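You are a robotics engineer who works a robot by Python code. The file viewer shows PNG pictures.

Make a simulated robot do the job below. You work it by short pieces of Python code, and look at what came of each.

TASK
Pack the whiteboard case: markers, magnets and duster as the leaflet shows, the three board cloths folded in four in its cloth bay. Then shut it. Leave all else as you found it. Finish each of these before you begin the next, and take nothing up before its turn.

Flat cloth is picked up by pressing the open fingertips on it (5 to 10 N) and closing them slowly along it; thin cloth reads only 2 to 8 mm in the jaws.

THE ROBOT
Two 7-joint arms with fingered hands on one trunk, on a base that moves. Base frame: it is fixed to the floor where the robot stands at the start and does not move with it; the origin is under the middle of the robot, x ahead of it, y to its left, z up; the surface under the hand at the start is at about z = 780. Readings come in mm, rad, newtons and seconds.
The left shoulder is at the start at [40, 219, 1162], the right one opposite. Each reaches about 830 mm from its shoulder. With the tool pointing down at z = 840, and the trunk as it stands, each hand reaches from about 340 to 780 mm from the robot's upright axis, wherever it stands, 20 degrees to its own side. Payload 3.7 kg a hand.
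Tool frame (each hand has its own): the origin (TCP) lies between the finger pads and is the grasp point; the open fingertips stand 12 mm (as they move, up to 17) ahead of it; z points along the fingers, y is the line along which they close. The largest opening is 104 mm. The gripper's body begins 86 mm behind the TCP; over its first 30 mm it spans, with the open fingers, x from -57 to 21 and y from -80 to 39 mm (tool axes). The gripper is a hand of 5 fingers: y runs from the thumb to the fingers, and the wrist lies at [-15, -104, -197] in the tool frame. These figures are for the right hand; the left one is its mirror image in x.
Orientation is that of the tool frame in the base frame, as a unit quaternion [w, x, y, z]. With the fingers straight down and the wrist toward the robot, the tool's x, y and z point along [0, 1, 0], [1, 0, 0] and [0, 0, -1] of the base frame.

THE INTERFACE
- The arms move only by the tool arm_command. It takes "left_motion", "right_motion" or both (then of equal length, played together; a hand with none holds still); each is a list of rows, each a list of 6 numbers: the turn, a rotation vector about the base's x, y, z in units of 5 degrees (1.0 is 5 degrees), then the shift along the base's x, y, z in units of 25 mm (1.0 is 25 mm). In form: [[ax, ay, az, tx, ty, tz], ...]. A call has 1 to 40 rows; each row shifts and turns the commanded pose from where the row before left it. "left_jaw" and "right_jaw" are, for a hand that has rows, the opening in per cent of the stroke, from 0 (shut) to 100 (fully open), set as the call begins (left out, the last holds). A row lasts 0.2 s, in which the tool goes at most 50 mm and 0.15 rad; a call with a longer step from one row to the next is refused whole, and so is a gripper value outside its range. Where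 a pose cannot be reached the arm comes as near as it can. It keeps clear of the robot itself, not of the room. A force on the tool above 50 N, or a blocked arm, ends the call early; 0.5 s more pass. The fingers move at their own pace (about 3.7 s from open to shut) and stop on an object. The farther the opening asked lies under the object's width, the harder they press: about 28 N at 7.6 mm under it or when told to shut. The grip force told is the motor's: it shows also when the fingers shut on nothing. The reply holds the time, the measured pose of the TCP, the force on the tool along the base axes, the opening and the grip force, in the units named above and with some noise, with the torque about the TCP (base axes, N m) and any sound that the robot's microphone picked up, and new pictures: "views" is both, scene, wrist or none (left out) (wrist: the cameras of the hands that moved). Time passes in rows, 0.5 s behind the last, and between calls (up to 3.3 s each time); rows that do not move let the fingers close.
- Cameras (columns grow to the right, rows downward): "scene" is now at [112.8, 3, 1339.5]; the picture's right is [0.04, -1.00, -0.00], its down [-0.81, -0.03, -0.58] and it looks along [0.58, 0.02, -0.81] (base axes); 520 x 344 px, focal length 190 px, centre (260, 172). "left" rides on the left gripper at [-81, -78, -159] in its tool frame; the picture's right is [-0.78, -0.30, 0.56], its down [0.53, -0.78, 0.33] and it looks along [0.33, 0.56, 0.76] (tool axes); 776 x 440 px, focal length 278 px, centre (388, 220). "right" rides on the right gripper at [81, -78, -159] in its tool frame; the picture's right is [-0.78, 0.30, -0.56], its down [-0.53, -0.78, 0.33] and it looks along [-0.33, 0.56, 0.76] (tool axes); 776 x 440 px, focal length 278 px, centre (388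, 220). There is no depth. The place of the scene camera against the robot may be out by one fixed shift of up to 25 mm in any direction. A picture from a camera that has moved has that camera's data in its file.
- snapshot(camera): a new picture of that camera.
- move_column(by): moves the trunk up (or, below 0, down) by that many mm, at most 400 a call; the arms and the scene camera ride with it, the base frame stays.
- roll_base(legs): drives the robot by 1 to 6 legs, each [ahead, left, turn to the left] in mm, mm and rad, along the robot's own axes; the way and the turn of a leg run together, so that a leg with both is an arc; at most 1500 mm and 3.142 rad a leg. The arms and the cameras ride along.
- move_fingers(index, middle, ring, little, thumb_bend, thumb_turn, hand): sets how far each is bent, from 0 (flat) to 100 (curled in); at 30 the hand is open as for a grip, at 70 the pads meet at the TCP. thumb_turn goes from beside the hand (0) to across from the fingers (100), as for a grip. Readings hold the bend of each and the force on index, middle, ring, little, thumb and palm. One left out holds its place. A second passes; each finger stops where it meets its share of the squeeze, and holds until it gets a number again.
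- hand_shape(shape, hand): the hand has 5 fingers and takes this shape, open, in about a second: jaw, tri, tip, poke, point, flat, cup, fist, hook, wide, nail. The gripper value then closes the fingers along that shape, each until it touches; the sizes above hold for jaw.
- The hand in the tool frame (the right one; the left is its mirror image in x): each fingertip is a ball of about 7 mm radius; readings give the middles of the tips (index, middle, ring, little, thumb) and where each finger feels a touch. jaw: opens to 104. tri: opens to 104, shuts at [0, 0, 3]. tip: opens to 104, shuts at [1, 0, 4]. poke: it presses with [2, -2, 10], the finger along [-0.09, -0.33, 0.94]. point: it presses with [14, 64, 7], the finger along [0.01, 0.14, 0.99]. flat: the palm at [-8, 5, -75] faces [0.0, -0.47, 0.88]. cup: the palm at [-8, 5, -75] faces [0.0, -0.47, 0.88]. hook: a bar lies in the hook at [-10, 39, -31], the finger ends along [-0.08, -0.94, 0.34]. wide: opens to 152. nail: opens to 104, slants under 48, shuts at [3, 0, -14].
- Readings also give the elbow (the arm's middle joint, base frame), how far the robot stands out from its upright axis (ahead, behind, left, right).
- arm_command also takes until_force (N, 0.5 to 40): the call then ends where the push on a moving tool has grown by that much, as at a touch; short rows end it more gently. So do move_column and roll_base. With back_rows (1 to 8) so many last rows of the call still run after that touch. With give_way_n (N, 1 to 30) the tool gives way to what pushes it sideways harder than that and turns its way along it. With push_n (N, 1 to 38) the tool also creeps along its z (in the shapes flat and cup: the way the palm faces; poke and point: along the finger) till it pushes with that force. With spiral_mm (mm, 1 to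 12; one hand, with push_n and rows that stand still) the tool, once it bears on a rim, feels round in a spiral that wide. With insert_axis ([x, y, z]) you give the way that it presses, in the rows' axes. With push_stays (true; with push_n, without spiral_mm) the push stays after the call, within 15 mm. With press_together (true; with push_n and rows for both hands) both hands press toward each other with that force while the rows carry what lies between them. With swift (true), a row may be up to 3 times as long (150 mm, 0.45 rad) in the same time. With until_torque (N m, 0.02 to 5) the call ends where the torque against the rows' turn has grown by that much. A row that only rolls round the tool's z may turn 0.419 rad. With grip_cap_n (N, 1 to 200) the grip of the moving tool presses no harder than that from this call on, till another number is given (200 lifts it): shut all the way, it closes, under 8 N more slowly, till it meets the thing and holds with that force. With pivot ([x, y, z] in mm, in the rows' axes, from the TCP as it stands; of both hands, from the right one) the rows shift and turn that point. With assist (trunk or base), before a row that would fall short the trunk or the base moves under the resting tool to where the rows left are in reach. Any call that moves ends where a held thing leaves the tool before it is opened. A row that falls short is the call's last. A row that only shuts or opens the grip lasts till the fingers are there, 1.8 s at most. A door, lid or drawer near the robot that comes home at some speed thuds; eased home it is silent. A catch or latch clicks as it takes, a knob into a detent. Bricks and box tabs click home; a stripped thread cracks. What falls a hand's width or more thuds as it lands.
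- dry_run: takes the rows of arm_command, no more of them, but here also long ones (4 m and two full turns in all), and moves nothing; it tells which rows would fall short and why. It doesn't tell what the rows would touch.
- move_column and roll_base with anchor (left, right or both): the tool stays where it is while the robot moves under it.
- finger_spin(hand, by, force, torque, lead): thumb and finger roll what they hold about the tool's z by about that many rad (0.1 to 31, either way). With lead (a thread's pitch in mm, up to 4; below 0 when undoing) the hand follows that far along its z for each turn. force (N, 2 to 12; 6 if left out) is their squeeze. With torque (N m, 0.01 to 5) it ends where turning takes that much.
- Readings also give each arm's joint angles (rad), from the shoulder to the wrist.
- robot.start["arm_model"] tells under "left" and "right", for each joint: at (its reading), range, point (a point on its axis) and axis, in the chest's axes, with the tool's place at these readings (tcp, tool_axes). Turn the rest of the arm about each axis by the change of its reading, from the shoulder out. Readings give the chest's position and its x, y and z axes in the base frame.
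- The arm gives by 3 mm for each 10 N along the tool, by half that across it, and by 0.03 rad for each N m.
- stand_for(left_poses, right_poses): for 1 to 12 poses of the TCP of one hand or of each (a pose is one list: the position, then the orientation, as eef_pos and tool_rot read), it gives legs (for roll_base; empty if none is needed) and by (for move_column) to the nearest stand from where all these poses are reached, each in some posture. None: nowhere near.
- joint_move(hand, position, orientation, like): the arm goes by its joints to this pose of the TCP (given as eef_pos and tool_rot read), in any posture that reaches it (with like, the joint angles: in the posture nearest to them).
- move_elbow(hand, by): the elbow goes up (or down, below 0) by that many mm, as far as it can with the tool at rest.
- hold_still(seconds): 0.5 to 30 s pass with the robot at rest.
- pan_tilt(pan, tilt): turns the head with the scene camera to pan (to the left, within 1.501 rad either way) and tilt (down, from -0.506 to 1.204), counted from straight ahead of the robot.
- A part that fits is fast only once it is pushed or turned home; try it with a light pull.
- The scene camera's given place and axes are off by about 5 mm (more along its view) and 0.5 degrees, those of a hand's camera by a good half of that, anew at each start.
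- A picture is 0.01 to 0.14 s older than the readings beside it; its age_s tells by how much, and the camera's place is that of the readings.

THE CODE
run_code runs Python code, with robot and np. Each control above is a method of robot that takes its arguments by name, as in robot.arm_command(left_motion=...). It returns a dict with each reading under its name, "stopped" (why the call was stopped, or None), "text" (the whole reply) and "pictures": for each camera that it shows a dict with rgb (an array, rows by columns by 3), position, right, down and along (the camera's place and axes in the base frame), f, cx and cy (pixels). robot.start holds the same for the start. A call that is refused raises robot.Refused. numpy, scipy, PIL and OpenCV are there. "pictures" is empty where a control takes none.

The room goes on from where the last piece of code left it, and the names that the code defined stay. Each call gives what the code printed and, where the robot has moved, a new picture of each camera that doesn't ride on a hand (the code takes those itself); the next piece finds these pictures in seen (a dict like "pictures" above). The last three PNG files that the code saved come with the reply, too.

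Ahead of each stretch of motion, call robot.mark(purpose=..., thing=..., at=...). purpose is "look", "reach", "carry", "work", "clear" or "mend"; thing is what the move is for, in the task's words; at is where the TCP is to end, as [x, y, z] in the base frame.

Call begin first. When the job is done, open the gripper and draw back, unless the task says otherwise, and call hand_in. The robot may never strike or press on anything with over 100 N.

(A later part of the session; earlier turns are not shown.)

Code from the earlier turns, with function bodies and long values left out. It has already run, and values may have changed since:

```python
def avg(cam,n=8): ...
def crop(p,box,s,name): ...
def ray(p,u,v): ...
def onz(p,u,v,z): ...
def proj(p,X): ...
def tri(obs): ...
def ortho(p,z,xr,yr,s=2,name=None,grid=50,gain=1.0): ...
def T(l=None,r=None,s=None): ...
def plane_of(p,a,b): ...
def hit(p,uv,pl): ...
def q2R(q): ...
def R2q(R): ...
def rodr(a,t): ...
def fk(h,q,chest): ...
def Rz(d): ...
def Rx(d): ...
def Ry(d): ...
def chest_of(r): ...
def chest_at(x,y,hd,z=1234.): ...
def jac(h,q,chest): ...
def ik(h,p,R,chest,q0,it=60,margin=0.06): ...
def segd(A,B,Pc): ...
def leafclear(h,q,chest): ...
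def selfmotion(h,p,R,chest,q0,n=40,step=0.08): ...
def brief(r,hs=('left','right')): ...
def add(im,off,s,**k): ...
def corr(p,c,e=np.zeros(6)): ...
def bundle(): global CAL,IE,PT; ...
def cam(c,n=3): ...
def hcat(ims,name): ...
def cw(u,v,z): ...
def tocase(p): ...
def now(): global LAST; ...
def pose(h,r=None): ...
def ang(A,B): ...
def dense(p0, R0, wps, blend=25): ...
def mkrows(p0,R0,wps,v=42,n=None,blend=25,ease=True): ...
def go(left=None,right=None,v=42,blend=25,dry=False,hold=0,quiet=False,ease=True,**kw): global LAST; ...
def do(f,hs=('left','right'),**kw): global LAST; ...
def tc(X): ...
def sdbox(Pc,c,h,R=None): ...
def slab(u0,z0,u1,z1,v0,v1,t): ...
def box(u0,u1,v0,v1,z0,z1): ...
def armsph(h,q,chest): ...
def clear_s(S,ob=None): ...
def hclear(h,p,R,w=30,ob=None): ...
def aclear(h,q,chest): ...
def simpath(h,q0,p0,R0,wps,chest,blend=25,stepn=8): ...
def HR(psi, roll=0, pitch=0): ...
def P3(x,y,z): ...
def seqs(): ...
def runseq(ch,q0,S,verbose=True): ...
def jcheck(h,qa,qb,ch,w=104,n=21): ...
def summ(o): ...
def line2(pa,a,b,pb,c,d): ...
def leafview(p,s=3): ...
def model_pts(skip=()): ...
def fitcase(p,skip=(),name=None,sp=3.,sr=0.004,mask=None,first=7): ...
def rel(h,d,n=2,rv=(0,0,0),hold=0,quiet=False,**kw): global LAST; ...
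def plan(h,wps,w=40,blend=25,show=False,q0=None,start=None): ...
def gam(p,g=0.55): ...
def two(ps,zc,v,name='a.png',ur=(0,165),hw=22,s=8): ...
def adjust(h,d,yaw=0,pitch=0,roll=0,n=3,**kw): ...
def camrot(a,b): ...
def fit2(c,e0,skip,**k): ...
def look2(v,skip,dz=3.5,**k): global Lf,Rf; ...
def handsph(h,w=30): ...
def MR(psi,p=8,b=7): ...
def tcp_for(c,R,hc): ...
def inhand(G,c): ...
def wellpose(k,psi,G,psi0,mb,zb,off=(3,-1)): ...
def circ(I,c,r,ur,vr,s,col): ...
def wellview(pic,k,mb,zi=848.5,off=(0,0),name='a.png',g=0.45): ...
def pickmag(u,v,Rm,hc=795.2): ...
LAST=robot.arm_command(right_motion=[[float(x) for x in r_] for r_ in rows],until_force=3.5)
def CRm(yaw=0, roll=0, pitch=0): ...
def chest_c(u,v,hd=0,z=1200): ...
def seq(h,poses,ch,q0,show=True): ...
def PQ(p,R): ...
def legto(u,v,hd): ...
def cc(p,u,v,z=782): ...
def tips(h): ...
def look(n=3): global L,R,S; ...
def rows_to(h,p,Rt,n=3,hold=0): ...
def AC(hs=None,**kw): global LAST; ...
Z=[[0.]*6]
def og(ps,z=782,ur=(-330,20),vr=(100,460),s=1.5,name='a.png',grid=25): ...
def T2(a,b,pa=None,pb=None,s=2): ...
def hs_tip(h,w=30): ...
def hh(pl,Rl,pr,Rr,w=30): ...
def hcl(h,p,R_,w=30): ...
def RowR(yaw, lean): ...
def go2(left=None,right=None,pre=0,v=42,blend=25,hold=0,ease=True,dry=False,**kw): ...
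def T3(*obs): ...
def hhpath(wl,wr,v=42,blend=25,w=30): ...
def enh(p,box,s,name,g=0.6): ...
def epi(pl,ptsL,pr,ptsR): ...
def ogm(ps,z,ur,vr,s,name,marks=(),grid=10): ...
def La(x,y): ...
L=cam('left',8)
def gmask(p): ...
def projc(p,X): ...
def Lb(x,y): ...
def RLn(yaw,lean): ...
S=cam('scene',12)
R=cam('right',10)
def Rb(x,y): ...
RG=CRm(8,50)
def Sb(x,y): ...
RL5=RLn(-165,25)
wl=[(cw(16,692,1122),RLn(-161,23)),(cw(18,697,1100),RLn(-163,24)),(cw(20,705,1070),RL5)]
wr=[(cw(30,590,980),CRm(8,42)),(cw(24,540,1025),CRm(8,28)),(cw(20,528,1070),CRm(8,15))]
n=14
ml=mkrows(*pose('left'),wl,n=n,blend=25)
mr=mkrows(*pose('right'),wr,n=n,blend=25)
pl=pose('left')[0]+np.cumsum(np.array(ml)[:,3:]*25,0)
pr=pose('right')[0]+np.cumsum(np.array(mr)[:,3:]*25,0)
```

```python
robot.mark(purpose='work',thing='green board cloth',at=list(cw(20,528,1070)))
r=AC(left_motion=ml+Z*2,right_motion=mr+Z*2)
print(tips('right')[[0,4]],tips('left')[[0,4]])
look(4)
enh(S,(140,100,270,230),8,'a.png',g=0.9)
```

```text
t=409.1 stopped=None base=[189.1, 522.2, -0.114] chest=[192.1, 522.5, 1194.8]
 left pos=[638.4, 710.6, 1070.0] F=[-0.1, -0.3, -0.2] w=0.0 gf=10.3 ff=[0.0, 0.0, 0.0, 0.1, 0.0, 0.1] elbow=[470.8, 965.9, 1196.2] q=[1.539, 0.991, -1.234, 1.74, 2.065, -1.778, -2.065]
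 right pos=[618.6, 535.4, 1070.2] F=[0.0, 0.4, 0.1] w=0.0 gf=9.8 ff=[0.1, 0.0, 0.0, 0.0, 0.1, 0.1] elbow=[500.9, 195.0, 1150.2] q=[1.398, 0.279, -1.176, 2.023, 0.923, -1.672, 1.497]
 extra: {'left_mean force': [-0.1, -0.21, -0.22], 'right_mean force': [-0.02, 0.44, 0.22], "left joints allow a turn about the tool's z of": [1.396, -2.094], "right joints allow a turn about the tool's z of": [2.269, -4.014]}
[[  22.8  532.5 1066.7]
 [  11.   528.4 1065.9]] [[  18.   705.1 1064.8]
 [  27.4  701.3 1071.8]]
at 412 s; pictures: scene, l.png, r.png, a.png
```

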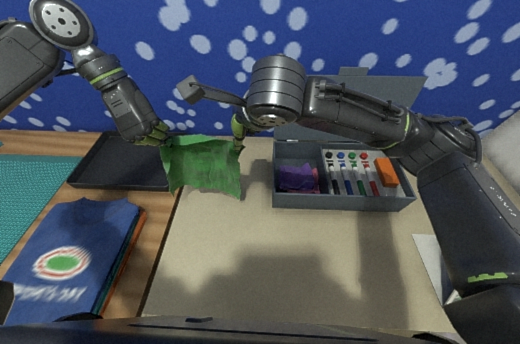

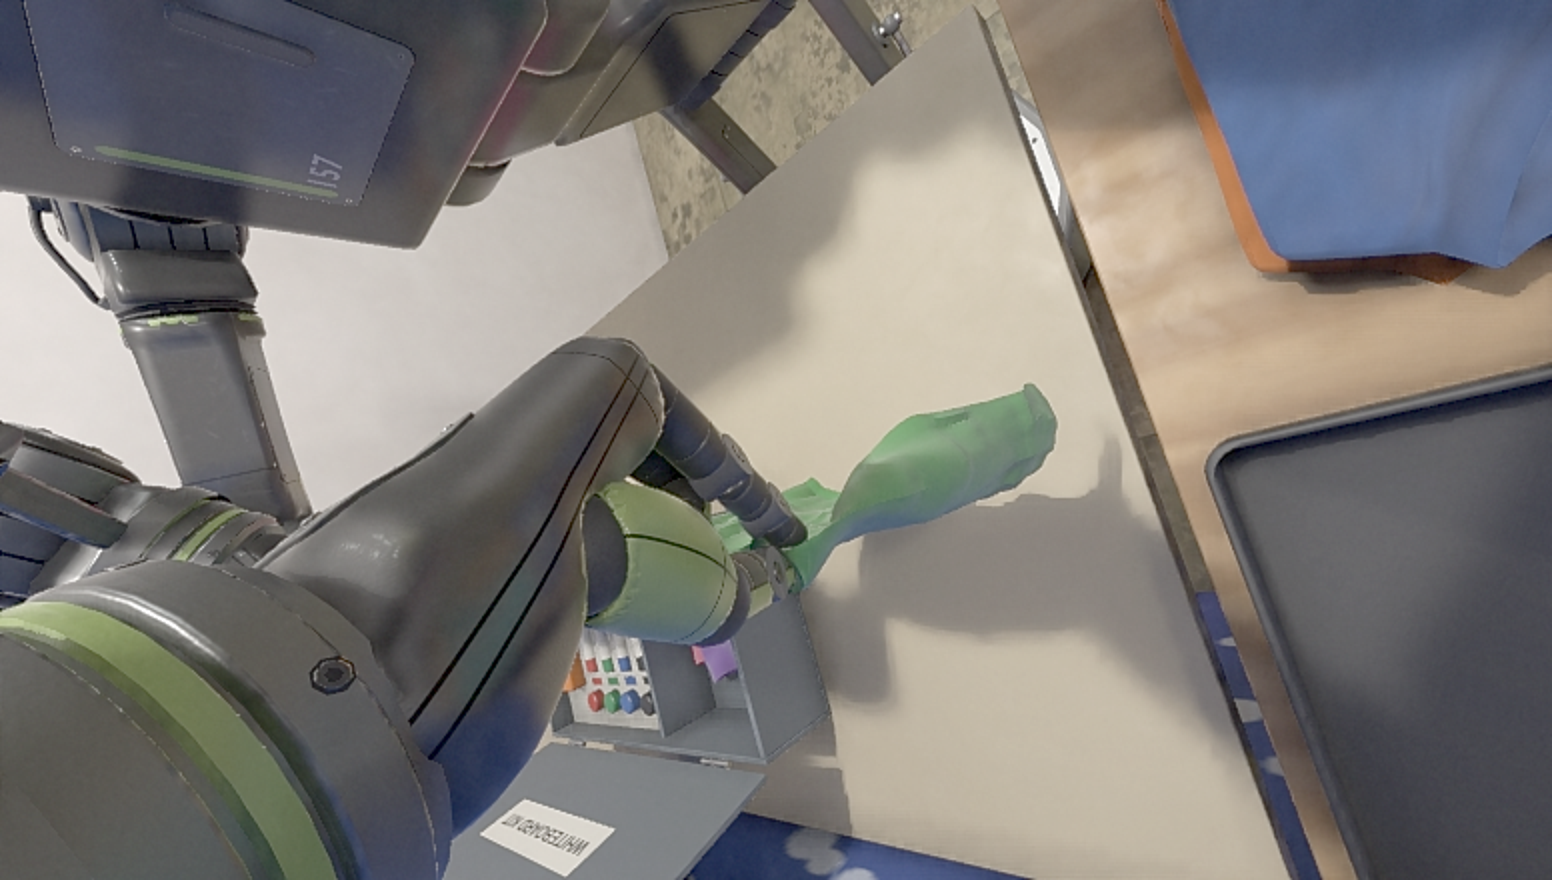

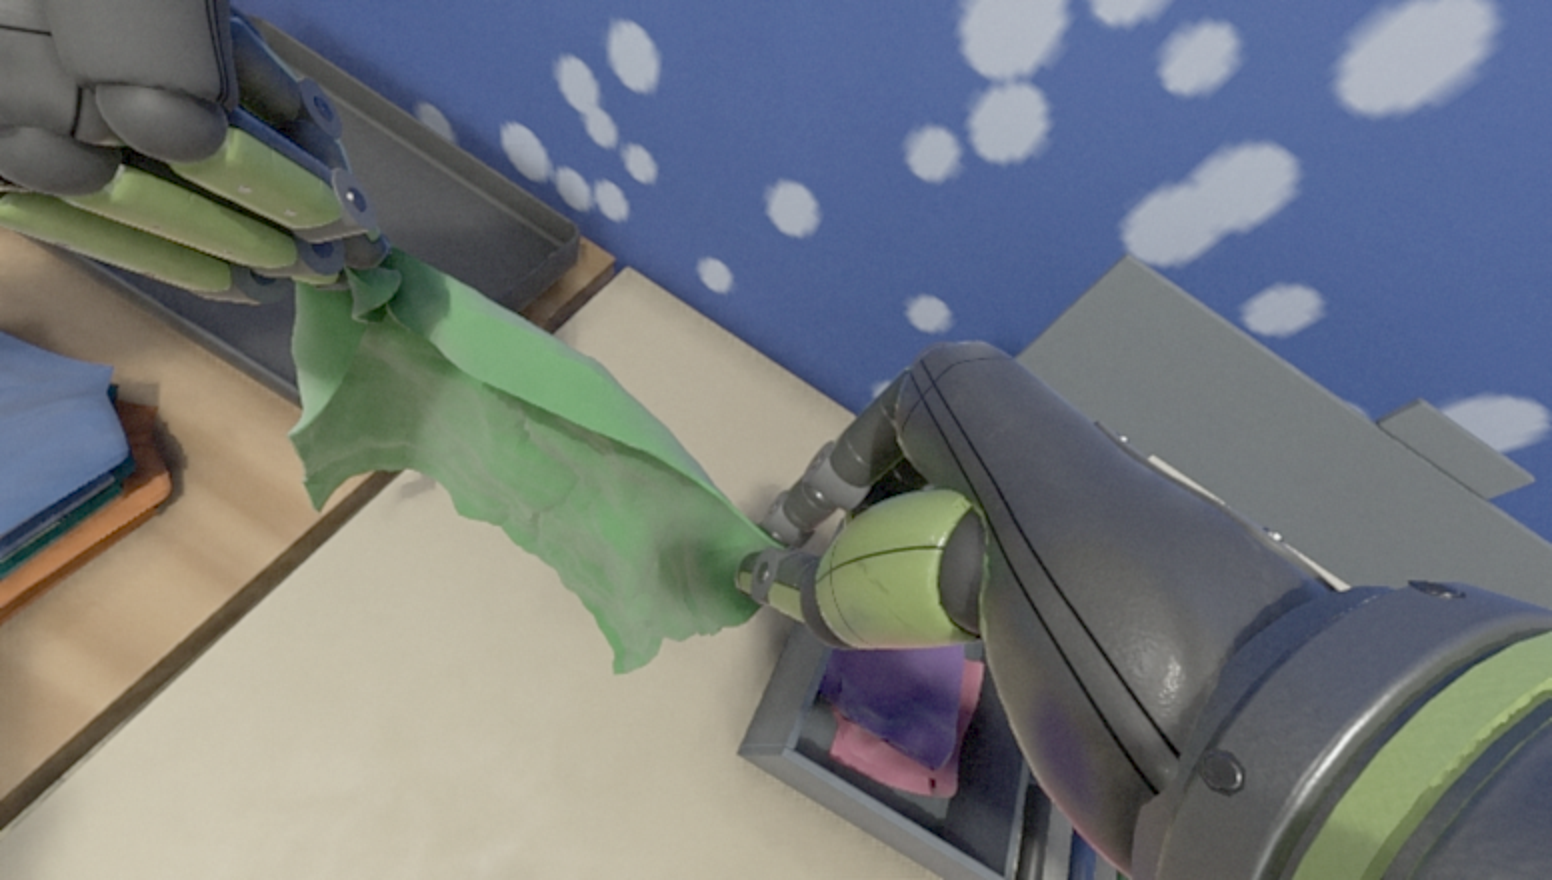

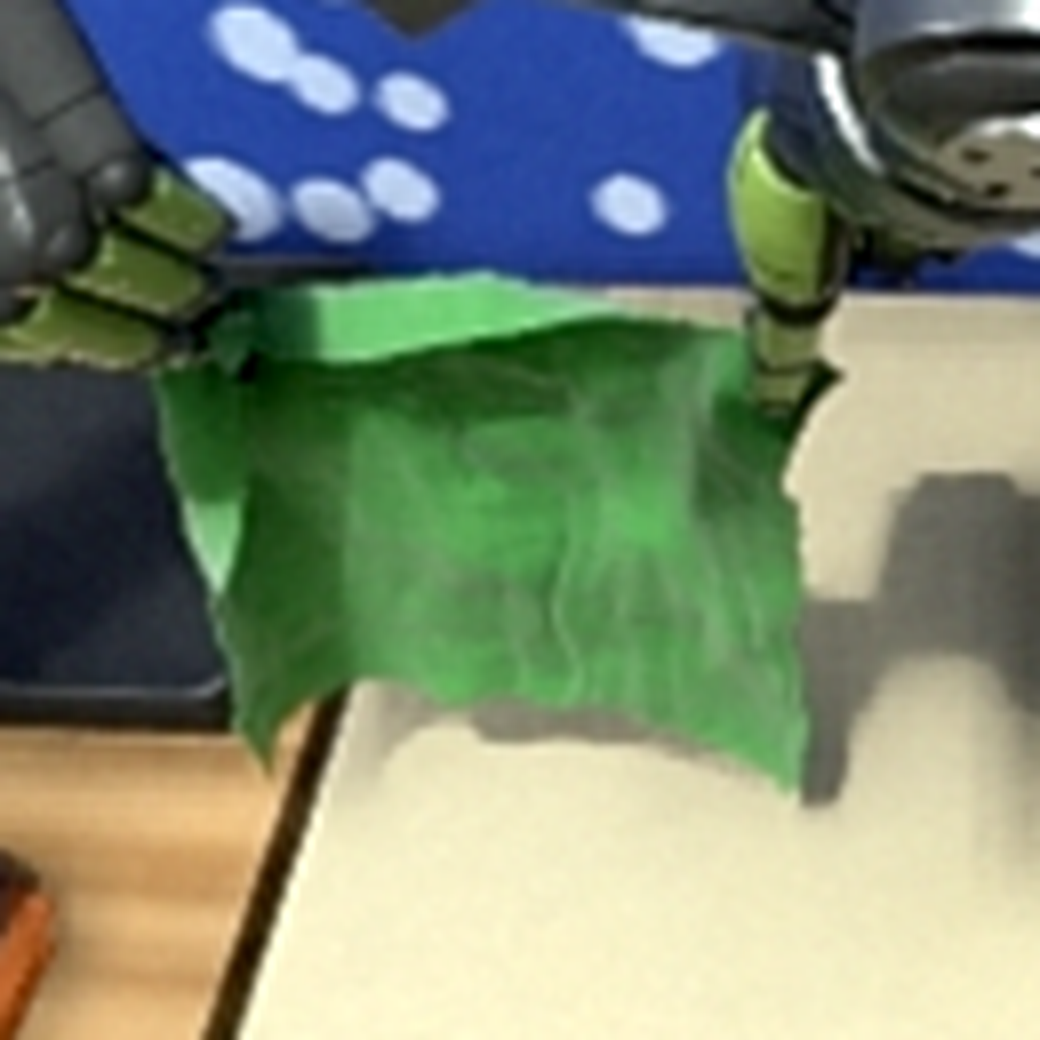

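```python
def Sb(x,y): return (140+x/8-0.5+1.1,100+y/8-0.5-0.8)
print('C1',T3((R,318/2,512/2),(S,*Sb(268,772))),T3((R,318/2,512/2),(L,1030/2,385/2)))
print('C2',T3((R,618/2,672/2),(S,*Sb(790,795))),T3((R,618/2,672/2),(L,812/2,480/2)))
print('mid',T3((R,465/2,515/2),(S,*Sb(450,700))))
ch=chest_of(LAST)
pl=[(-70,700,1020),(-40,700,960),(40,700,880),(120,700,825),(160,700,805)]
pr=[(-70,515,1035),(-40,515,975),(45,512,890),(135,510,828),(175,508,805)]
seq('left',[(cw(*p),RL5) for p in pl],ch,np.array(LAST['left_joint angles']))
seq('right',[(cw(*p),CRm(y,r_)) for p,y,r_ in zip(pr,(25,25,20,15,15),(10,5,0,-8,-8))],ch,np.array(LAST['right_joint angles']))
```

```text
C1 (array([-21.4, 738.1, 876.2]), [1.8, 1.8]) (array([-21. , 742.7, 870.9]), [0.1, 0.1])
C2 (array([ -7.7, 543.4, 843.1]), [2.3, 2.3]) (array([ -9.4, 545.7, 844.2]), [0.5, 0.5])
mid (array([ 21.7, 681.4, 861.2]), [0.9, 0.9])
   left [-40. 700. 960.] fail 0 lim 0.38 j4 [1.31, 1.15, -1.32, 2.03, 1.91, -1.5, -2.08] el [181. 501. -33.] wr [386. 293. -19.] (294.2, 'wallB', 17) (263.7, 'lwall', 21)
   left [ 40. 700. 880.] fail 0 lim 0.49 j4 [1.21, 0.94, -1.39, 1.63, 1.8, -1.44, -2.3] el [230. 463. -67.] wr [467. 293. -99.] (218.8, 'wallB', 17) (229.7, 'lwall', 21)
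   left [120. 700. 825.] fail 0 lim 0.45 j7 [1.19, 0.67, -1.41, 1.13, 1.78, -1.45, -2.55] el [281. 401. -92.] wr [ 547.  293. -154.] (145.1, 'wallB', 17) (171.1, 'wallB', 0)
   left [160. 700. 805.] fail 0 lim 0.27 j7 [1.21, 0.49, -1.41, 0.76, 1.78, -1.49, -2.73] el [309. 351. -99.] wr [ 587.  293. -174.] (109.7, 'wallB', 17) (131.1, 'wallB', 0)
   right [-40. 515. 975.] fail 0 lim 0.21 j4 [1.26, 0.35, -1.38, 2.2, 0.77, -1.57, 1.33] el [ 329. -309.  -87.] wr [281. -26. -24.] (125.3, 'leaf', 7) (122.6, 'front', 19)
   right [ 45. 512. 890.] fail 0 lim 0.31 j4 [1.18, 0.31, -1.51, 1.86, 0.6, -1.38, 1.22] el [ 323. -297. -114.] wr [ 355.   -5. -107.] (121.5, 'leaf', 7) (63.4, 'lwall', 21)
   right [135. 510. 828.] fail 0 lim 0.54 j2 [1.17, 0.14, -1.57, 1.38, 0.54, -1.23, 1.11] el [ 329. -243. -123.] wr [ 434.   28. -168.] (107.1, 'front', 17) (41.2, 'lwall', 23)
   right [175. 508. 805.] fail 0 lim 0.47 j2 [1.15, 0.07, -1.57, 1.14, 0.57, -1.08, 1.02] el [ 328. -221. -127.] wr [ 474.   26. -191.] (88.2, 'lwall', 17) (39.1, 'lwall', 23)
at 412 s; pictures: none, as the robot has not moved
```

```python
wl0=[(cw(-60,690,1008),RLn(-165,22))];wr0=[(cw(-60,511,1032),CRm(30,5))]
ql=plan('left',wl0);qr=plan('right',wr0);print(hhpath(wl0,wr0,v=18))
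wl1=[(cw(-54,690,965),RLn(-165,22)),(cw(-15,689,900),RLn(-165,22)),(cw(60,688,845),RLn(-162,22)),(cw(130,687,815),RLn(-158,22)),(cw(172,686,806),RLn(-155,22))]
wr1=[(cw(-52,511,989),CRm(30,4)),(cw(-6,510,922),CRm(26,0)),(cw(76,509,860),CRm(20,-4)),(cw(152,508,820),CRm(15,-6)),(cw(194,507,806),CRm(12,-6))]
plan('left',wl1,q0=ql,start=wl0[-1]);plan('right',wr1,q0=qr,start=wr0[-1])
print([hh(*a,*b,10)[0] for a,b in zip(wl1,wr1)],[np.linalg.norm(a[0]-b[0]).round() for a,b in zip(wl0+wl1,wr0+wr1)])
```

```text
left fail 0 arm (233.7, 'wallB', 17) hand (270.8, 'wallB', 0) @0/12 lim 0.23 j6 jump 0.04 min|q6| 1.61 q [1.41, 1.13, -1.29, 2.07, 2.02, -1.61, -1.95] elbow [ 437.  996. 1176.]
right fail 0 arm (140.8, 'leaf', 7) hand (170.4, 'front', 19) @14/15 lim 0.25 j4 jump 0.02 min|q6| 1.63 q [1.37, 0.35, -1.26, 2.27, 0.96, -1.63, 1.28] elbow [ 492.  178. 1140.]
[123.0, 122.1, 120.2, 118.4, 116.6, 114.8, 113.2, 111.6, 110.4, 109.8]
left fail 0 arm (94.8, 'wallB', 17) hand (113.1, 'wallB', 0) @33/34 lim 0.31 j7 jump 0.13 min|q6| 1.43 q [1.22, 0.37, -1.4, 0.52, 1.85, -1.53, -2.69] elbow [ 549.  799. 1094.]
right fail 0 arm (89.6, 'lwall', 17) hand (35.0, 'lid', 9) @36/37 lim 0.25 j4 jump 0.07 min|q6| 1.05 q [1.15, 0.04, -1.53, 1.03, 0.59, -1.05, 1.0] elbow [ 494.  276. 1068.]
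[110.8, 112.5, 98.5, 77.0, 69.5] [np.float64(181.0), np.float64(181.0), np.float64(181.0), np.float64(180.0), np.float64(180.0), np.float64(180.0)]
at 412 s; pictures: none, as the robot has not moved
```

```python
wl1[-2]=(cw(128,687,815),RLn(-158,25));wl1[-1]=(cw(166,686,806),RLn(-155,27))
wr1[-2]=(cw(150,508,820),CRm(15,-6));wr1[-1]=(cw(188,507,806),CRm(12,-6))
robot.mark(purpose='work',thing='green board cloth',at=list(cw(188,507,806)))
r=go2(wl0,wr0,v=16)
r=go2(wl1,wr1,v=20,blend=30)
print(tips('right')[[0,4]],tips('left')[[0,4]])
look(4)
og([L,R,S],783,(-100,250),(440,780),1.55,'a.png')
```

```text
t=414.2 stopped=None base=[189.1, 522.2, -0.114] chest=[191.4, 522.5, 1194.6]
 left pos=[558.0, 703.7, 1007.9] F=[-0.3, -1.5, 0.1] w=0.0 gf=10.1 ff=[0.0, 0.0, 0.1, 0.0, 0.1, 0.0] elbow=[435.0, 995.0, 1174.7] q=[1.395, 1.133, -1.258, 2.087, 2.016, -1.62, -1.955]
 right pos=[536.9, 526.0, 1032.4] F=[0.4, 1.5, -0.4] w=0.0 gf=10.0 ff=[0.1, 0.1, 0.0, 0.0, 0.1, 0.0] elbow=[492.0, 176.1, 1143.1] q=[1.377, 0.346, -1.267, 2.272, 0.965, -1.625, 1.293]
 extra: {"left joints allow a turn about the tool's z of": [1.745, -1.745], "right joints allow a turn about the tool's z of": [2.094, -4.014]}
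t=419.3 stopped=None base=[189.1, 522.2, -0.114] chest=[193.1, 522.3, 1193.5]
 left pos=[781.2, 674.7, 806.2] F=[-0.3, 0.1, -0.2] w=0.0 gf=9.9 ff=[0.0, 0.0, 0.0, 0.0, 0.1, 0.0] elbow=[532.0, 844.1, 1087.9] q=[1.175, 0.52, -1.358, 0.808, 1.847, -1.421, -2.604]
 right pos=[783.7, 494.1, 806.5] F=[-0.5, 0.0, 0.1] w=0.0 gf=10.0 ff=[0.1, 0.1, 0.0, 0.0, 0.0, 0.1] elbow=[494.0, 267.1, 1068.1] q=[1.161, 0.059, -1.552, 1.096, 0.576, -1.077, 1.038]
 extra: {"left joints allow a turn about the tool's z of": [0.873, -2.618], "right joints allow a turn about the tool's z of": [0.873, -1.222]}
[[191.6 508.9 802.2]
 [181.7 504.7 802.9]] [[163.9 685.  801.1]
 [174.3 682.6 808. ]]
at 419 s; pictures: scene, l.png, r.png, a.png
```

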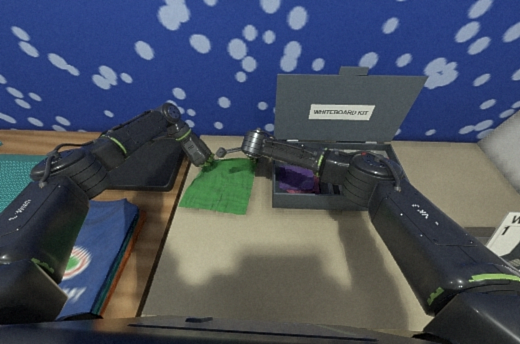

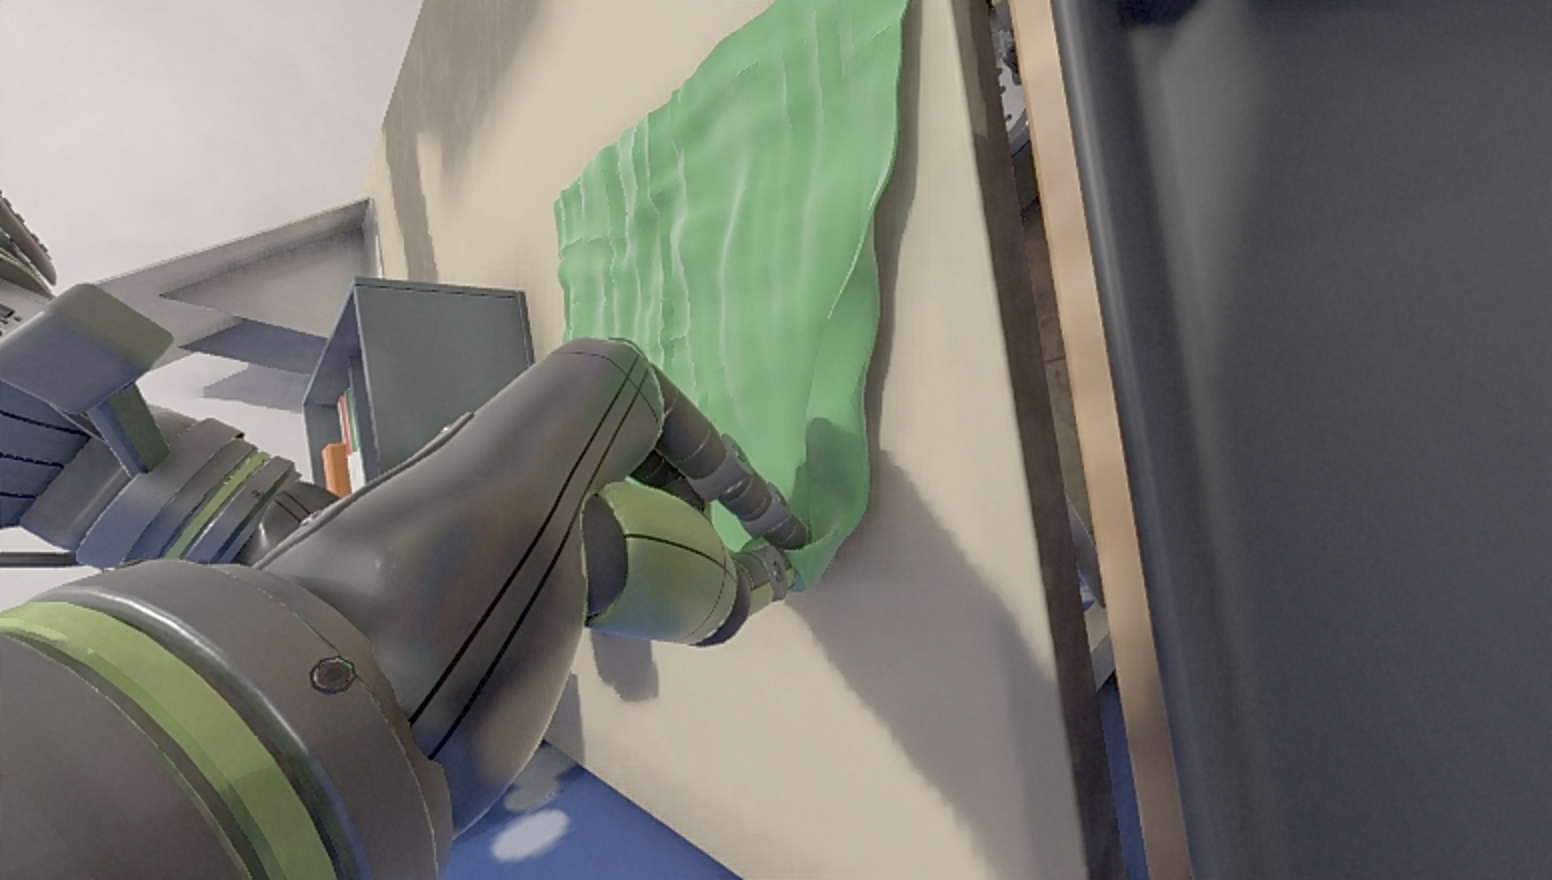

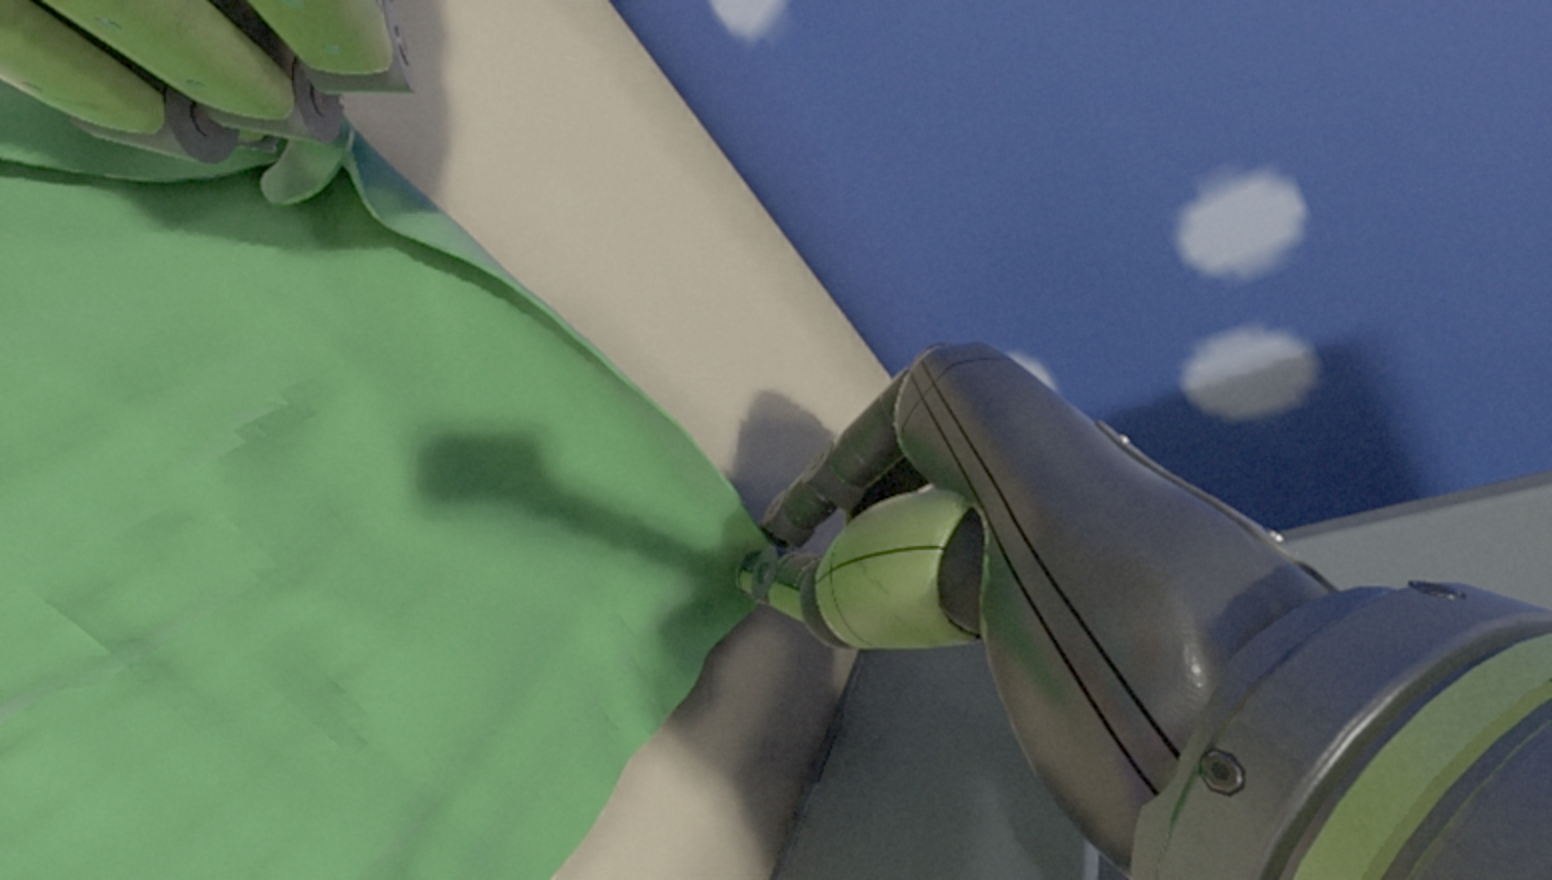

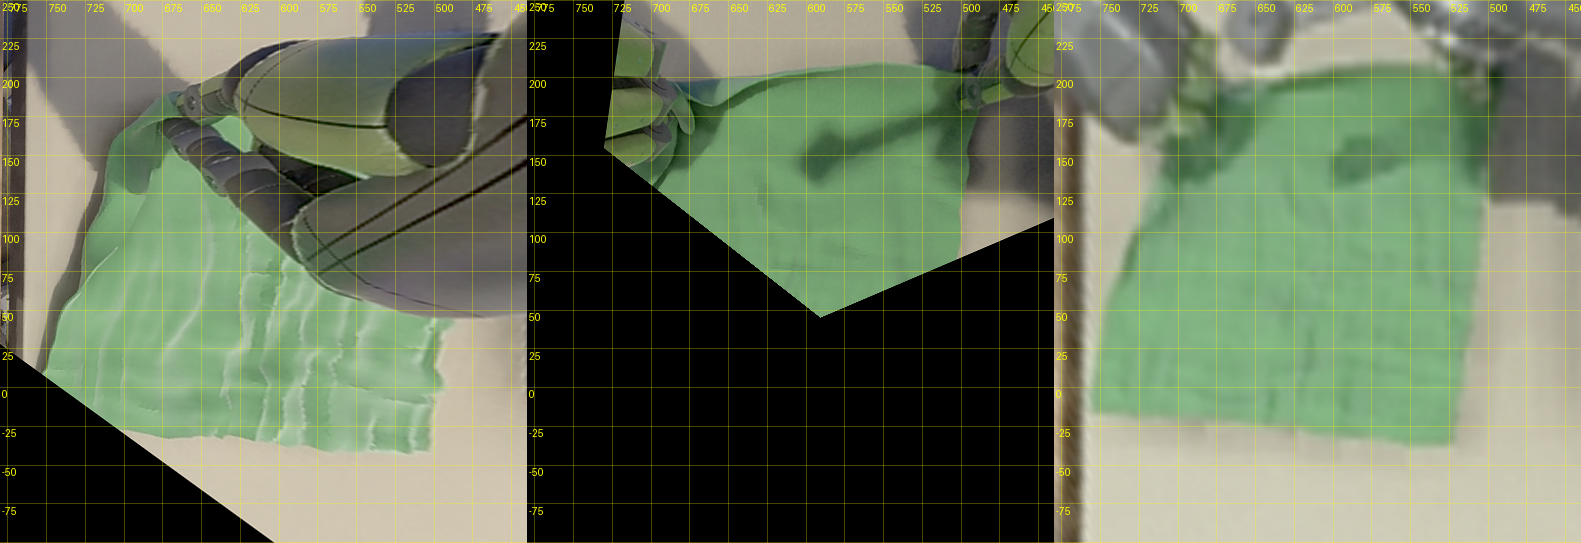

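```python
wl=[(cw(172,692,802),RLn(-148,26)),(cw(190,712,800),RLn(-125,22)),(cw(207,730,803),RLn(-100,16)),(cw(205,735,835),RLn(-75,10))]
plan('left',wl,show=4)
print([hh(*a,*pose('right'),20)[0] for a in wl])
enh(R,(80,30,260,160),6,'c.png',g=0.9);enh(L,(350,180,460,310),8,'b.png',g=0.9)
```

```text
left fail 26 arm (95.5, 'wallB', 19) hand (67.4, 'wallB', 9) @46/47 lim 0.01 j4 jump 0.09 min|q6| 1.36 q [1.25, 0.32, -1.18, 0.04, 2.08, -1.36, -1.87] elbow [ 556.  785. 1103.]
    [781. 675. 806.] [1.18, 0.51, -1.36, 0.78, 1.85, -1.43, -2.62] (113.8, 'wallB', 17) (131.7, 'wallB', 0)
    [788. 680. 803.] [1.17, 0.48, -1.33, 0.68, 1.89, -1.42, -2.59] (112.2, 'wallB', 17) (126.5, 'wallB', 0)
    [795. 686. 801.] [1.16, 0.46, -1.31, 0.58, 1.93, -1.43, -2.56] (107.5, 'wallB', 19) (121.6, 'wallB', 0)
    [801. 691. 801.] [1.17, 0.43, -1.28, 0.48, 1.96, -1.44, -2.53] (102.6, 'wallB', 19) (117.6, 'wallB', 0)
    [807. 697. 800.] [1.17, 0.39, -1.26, 0.34, 1.99, -1.46, -2.51] (98.7, 'wallB', 19) (114.5, 'wallB', 0)
    [812. 701. 801.] [1.2, 0.32, -1.24, 0.16, 2.02, -1.48, -2.5] (95.5, 'wallB', 19) (112.4, 'wallB', 0)
    [817. 706. 802.] [1.2, 0.32, -1.22, 0.13, 2.03, -1.45, -2.42] (97.2, 'wallB', 19) (112.1, 'wallB', 23)
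    [821. 710. 803.] [1.19, 0.32, -1.2, 0.12, 2.05, -1.42, -2.33] (99.1, 'wallB', 19) (105.3, 'wallB', 23)
    [826. 714. 806.] [1.19, 0.34, -1.19, 0.13, 2.07, -1.39, -2.22] (100.6, 'wallB', 19) (97.8, 'wallB', 21)
    [829. 716. 813.] [1.22, 0.31, -1.18, 0.04, 2.07, -1.4, -2.15] (99.4, 'wallB', 19) (89.9, 'wallB', 21)
    [833. 718. 820.] [1.23, 0.31, -1.18, 0.04, 2.08, -1.38, -2.04] (98.3, 'wallB', 19) (80.4, 'wallB', 9)
    [837. 721. 828.] [1.24, 0.32, -1.18, 0.04, 2.08, -1.37, -1.92] (97.0, 'wallB', 19) (71.0, 'wallB', 9)
[81.0, 115.8, 136.8, 130.4]
at 419 s; pictures: c.png, b.png
```

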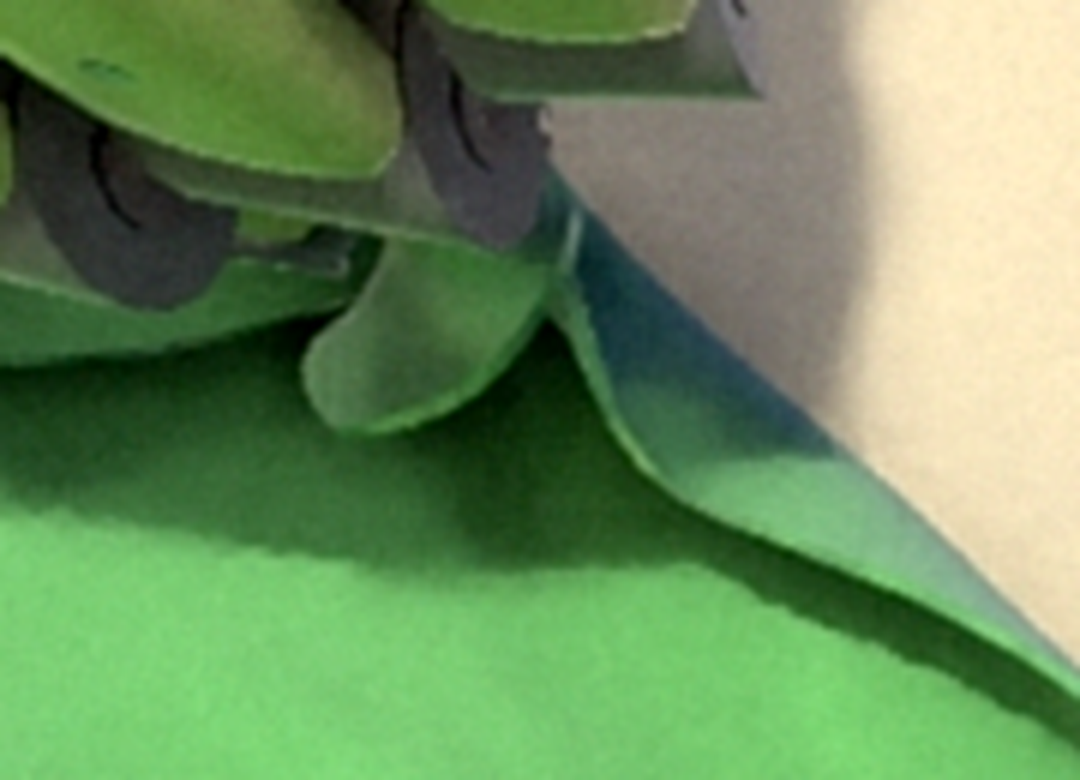

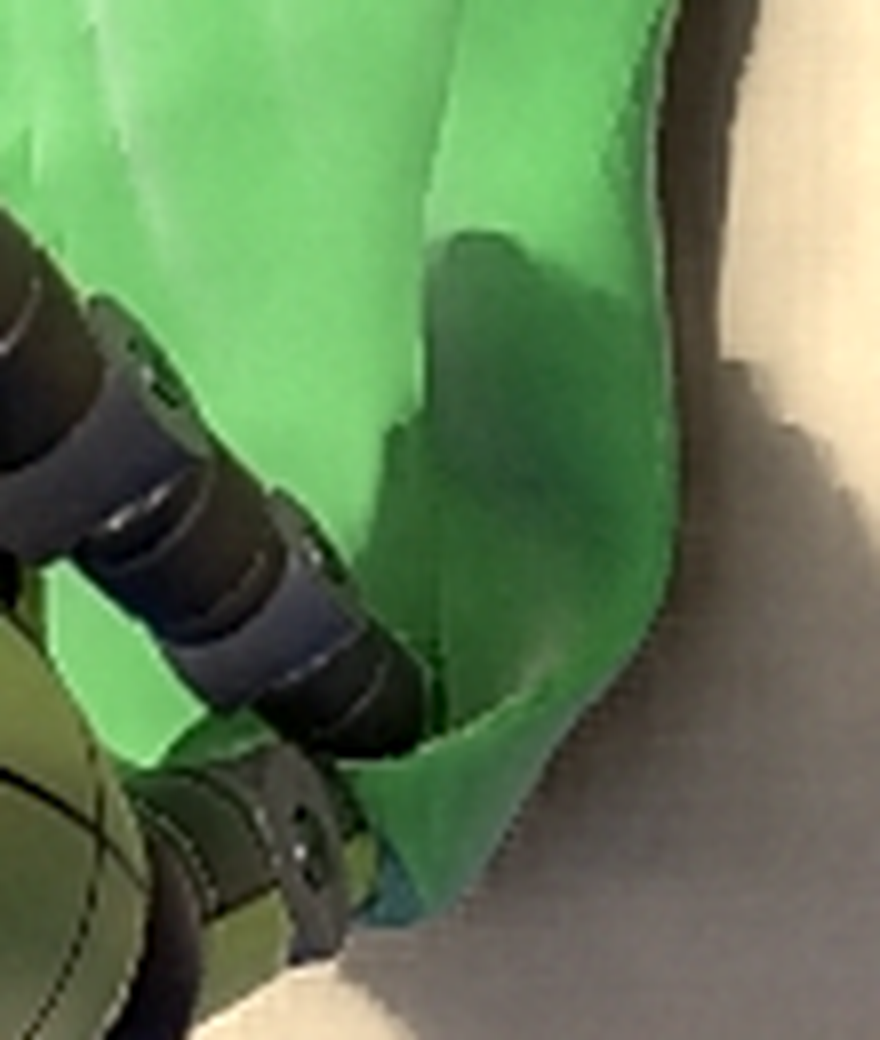

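```python
wl=[(cw(168,692,826),RLn(-150,26)),(cw(165,705,860),RLn(-105,15)),(cw(165,715,865),RLn(-50,0))]
plan('left',wl);print([hh(*a,*pose('right'),25)[0] for a in wl])
robot.mark(purpose='clear',thing='green board cloth',at=list(cw(165,715,865)))
r=go2(wl,None,pre=3,v=25,left_jaw=28)
look(5)
og([L,R],783,(100,260),(620,780),4.5,'a.png',grid=10)
```

```text
left fail 0 arm (112.9, 'wallB', 17) hand (111.6, 'wallB', 9) @61/62 lim 0.38 j7 jump 0.05 min|q6| 0.81 q [1.22, 0.87, -1.44, 1.33, 1.72, -0.81, -0.57] elbow [ 488.  940. 1121.]
[63.4, 73.4, 94.4]
t=426.2 stopped=None base=[189.2, 522.2, -0.114] chest=[192.8, 522.8, 1193.8]
 left pos=[784.6, 705.0, 865.7] F=[-0.2, 0.3, -0.4] w=30.8 gf=0.1 ff=[0.0, 0.0, 0.1, 0.0, 0.0, 0.0] elbow=[487.1, 938.9, 1126.0] q=[1.241, 0.873, -1.464, 1.33, 1.74, -0.806, -0.576]
 extra: {"left joints allow a turn about the tool's z of": [1.047, -3.142]}
at 426 s; pictures: scene, l.png, r.png, a.png
```

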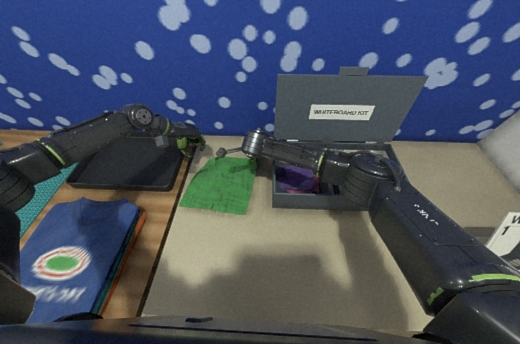

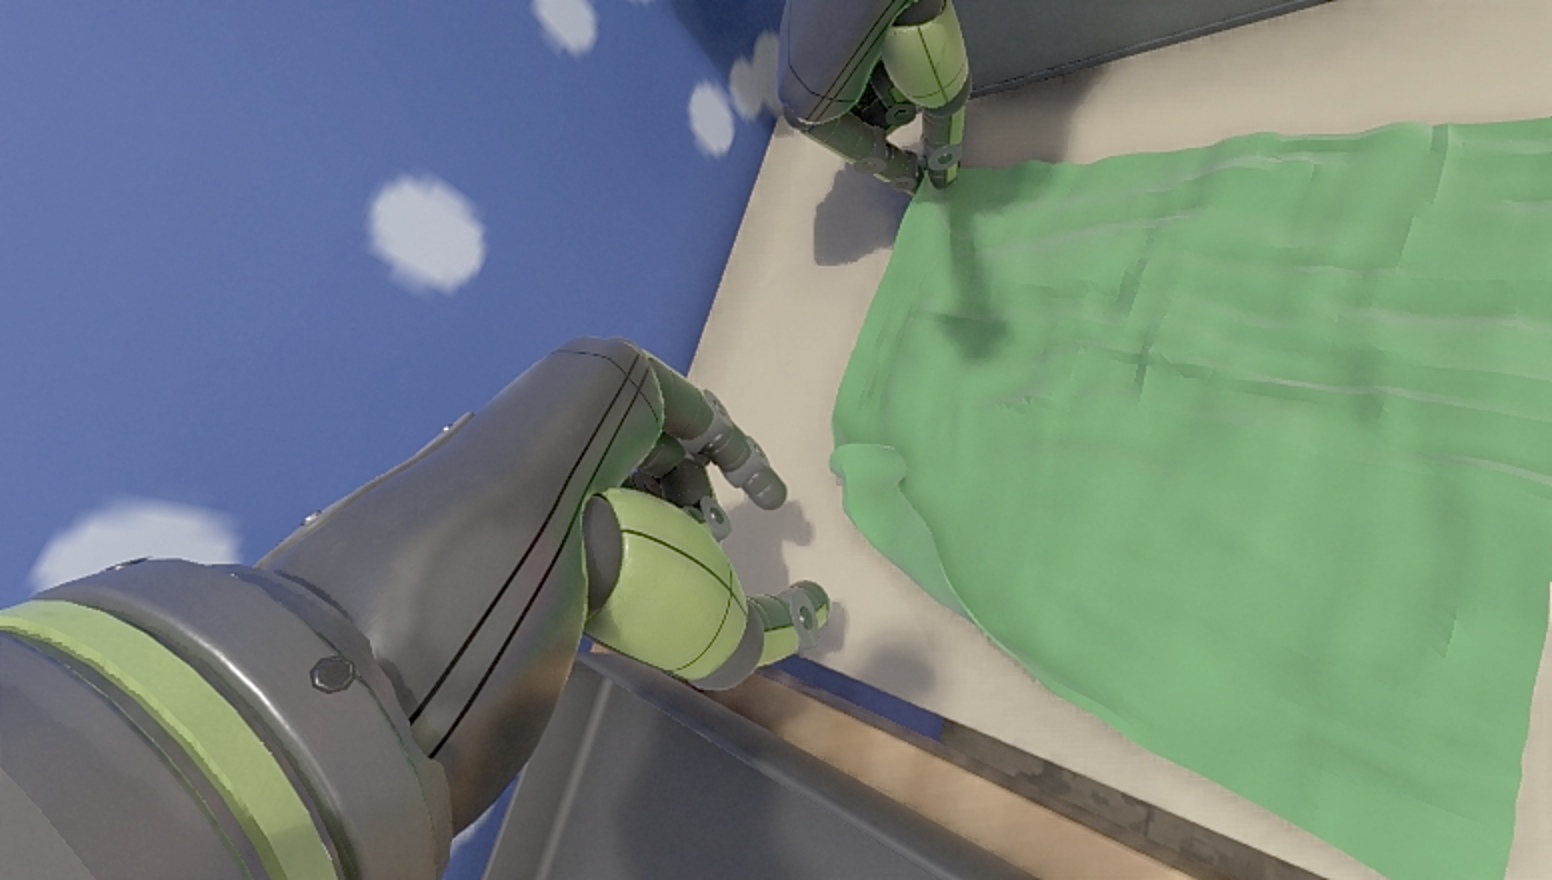

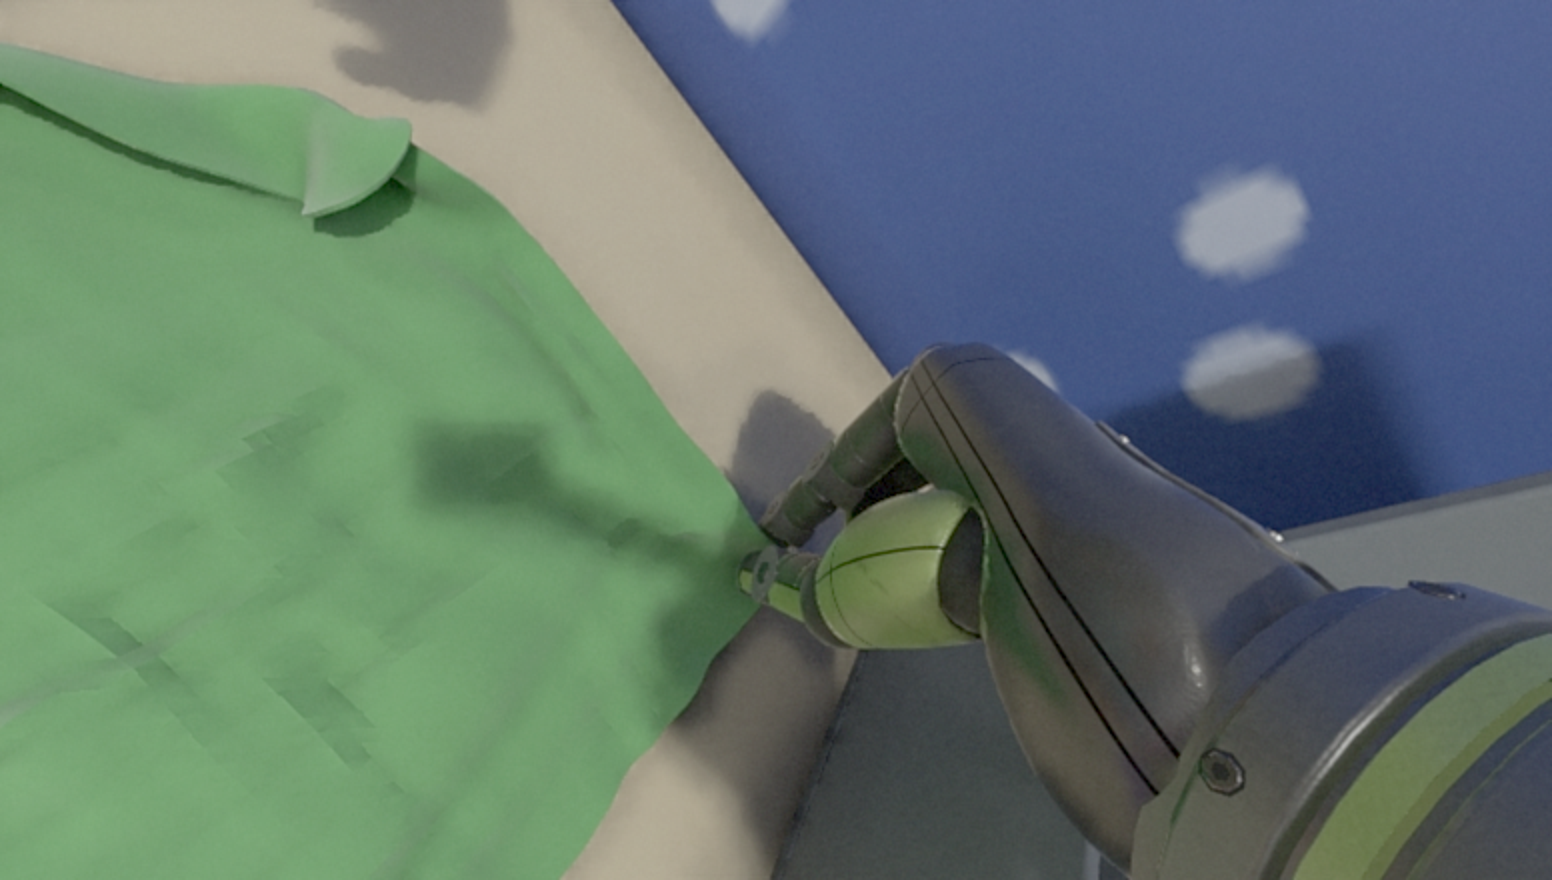

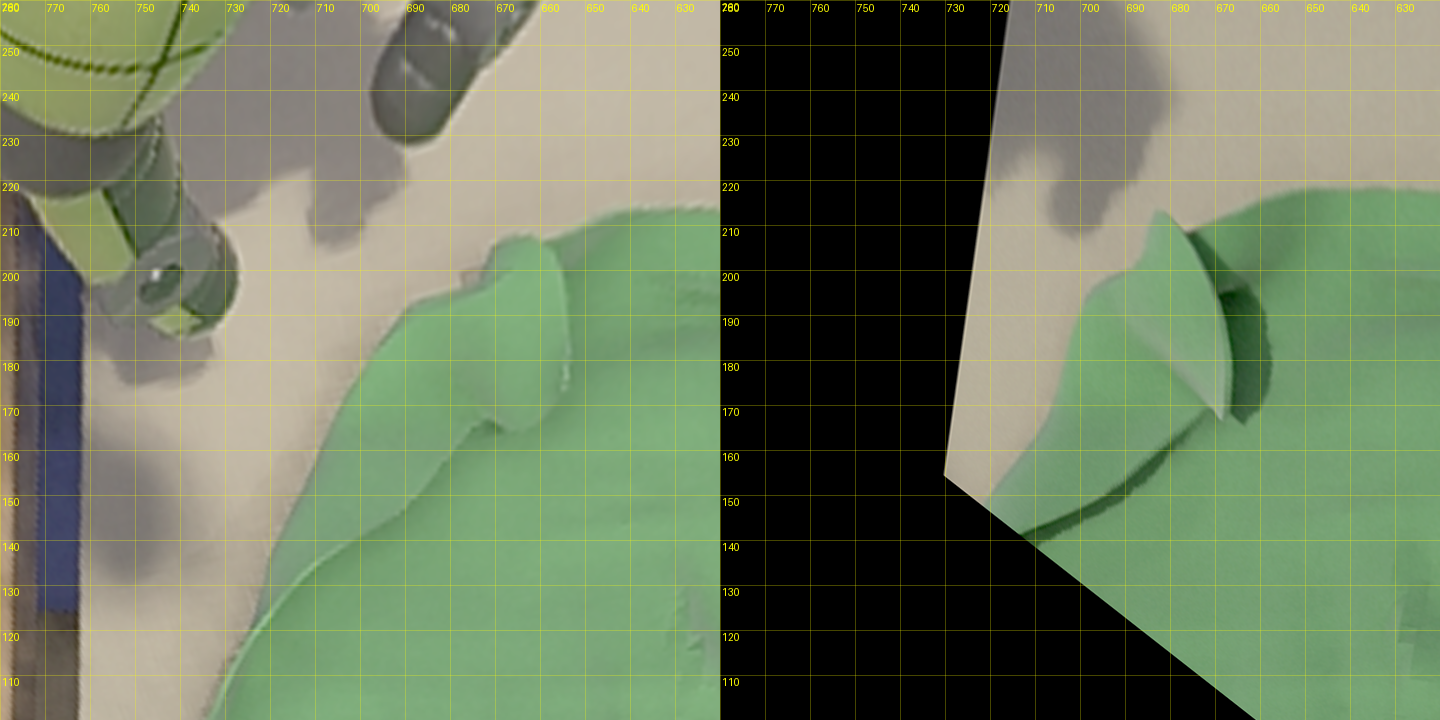

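```python
L=cam('left',10);R=cam('right',10)
enh(L,(400,205,490,305),11,'b.png',g=1.2);enh(R,(120,30,240,130),10,'c.png',g=1.2)
tp=tips('right')[[0,4]]
print([projc(L,cw(*t)) for t in tp],(908/2,182/2),(943/2,177/2))
print(tc(L['position']),tc(R['position']))
```

```text
[(np.float64(456.5243060533829), np.float64(90.0801357171226)), (np.float64(465.91842240693154), np.float64(84.61613833340493))] (454.0, 91.0) (471.5, 88.5)
[  54.9  724.2 1025.8] [ 89.1 588.9 952.8]
at 426 s; pictures: b.png, c.png
```

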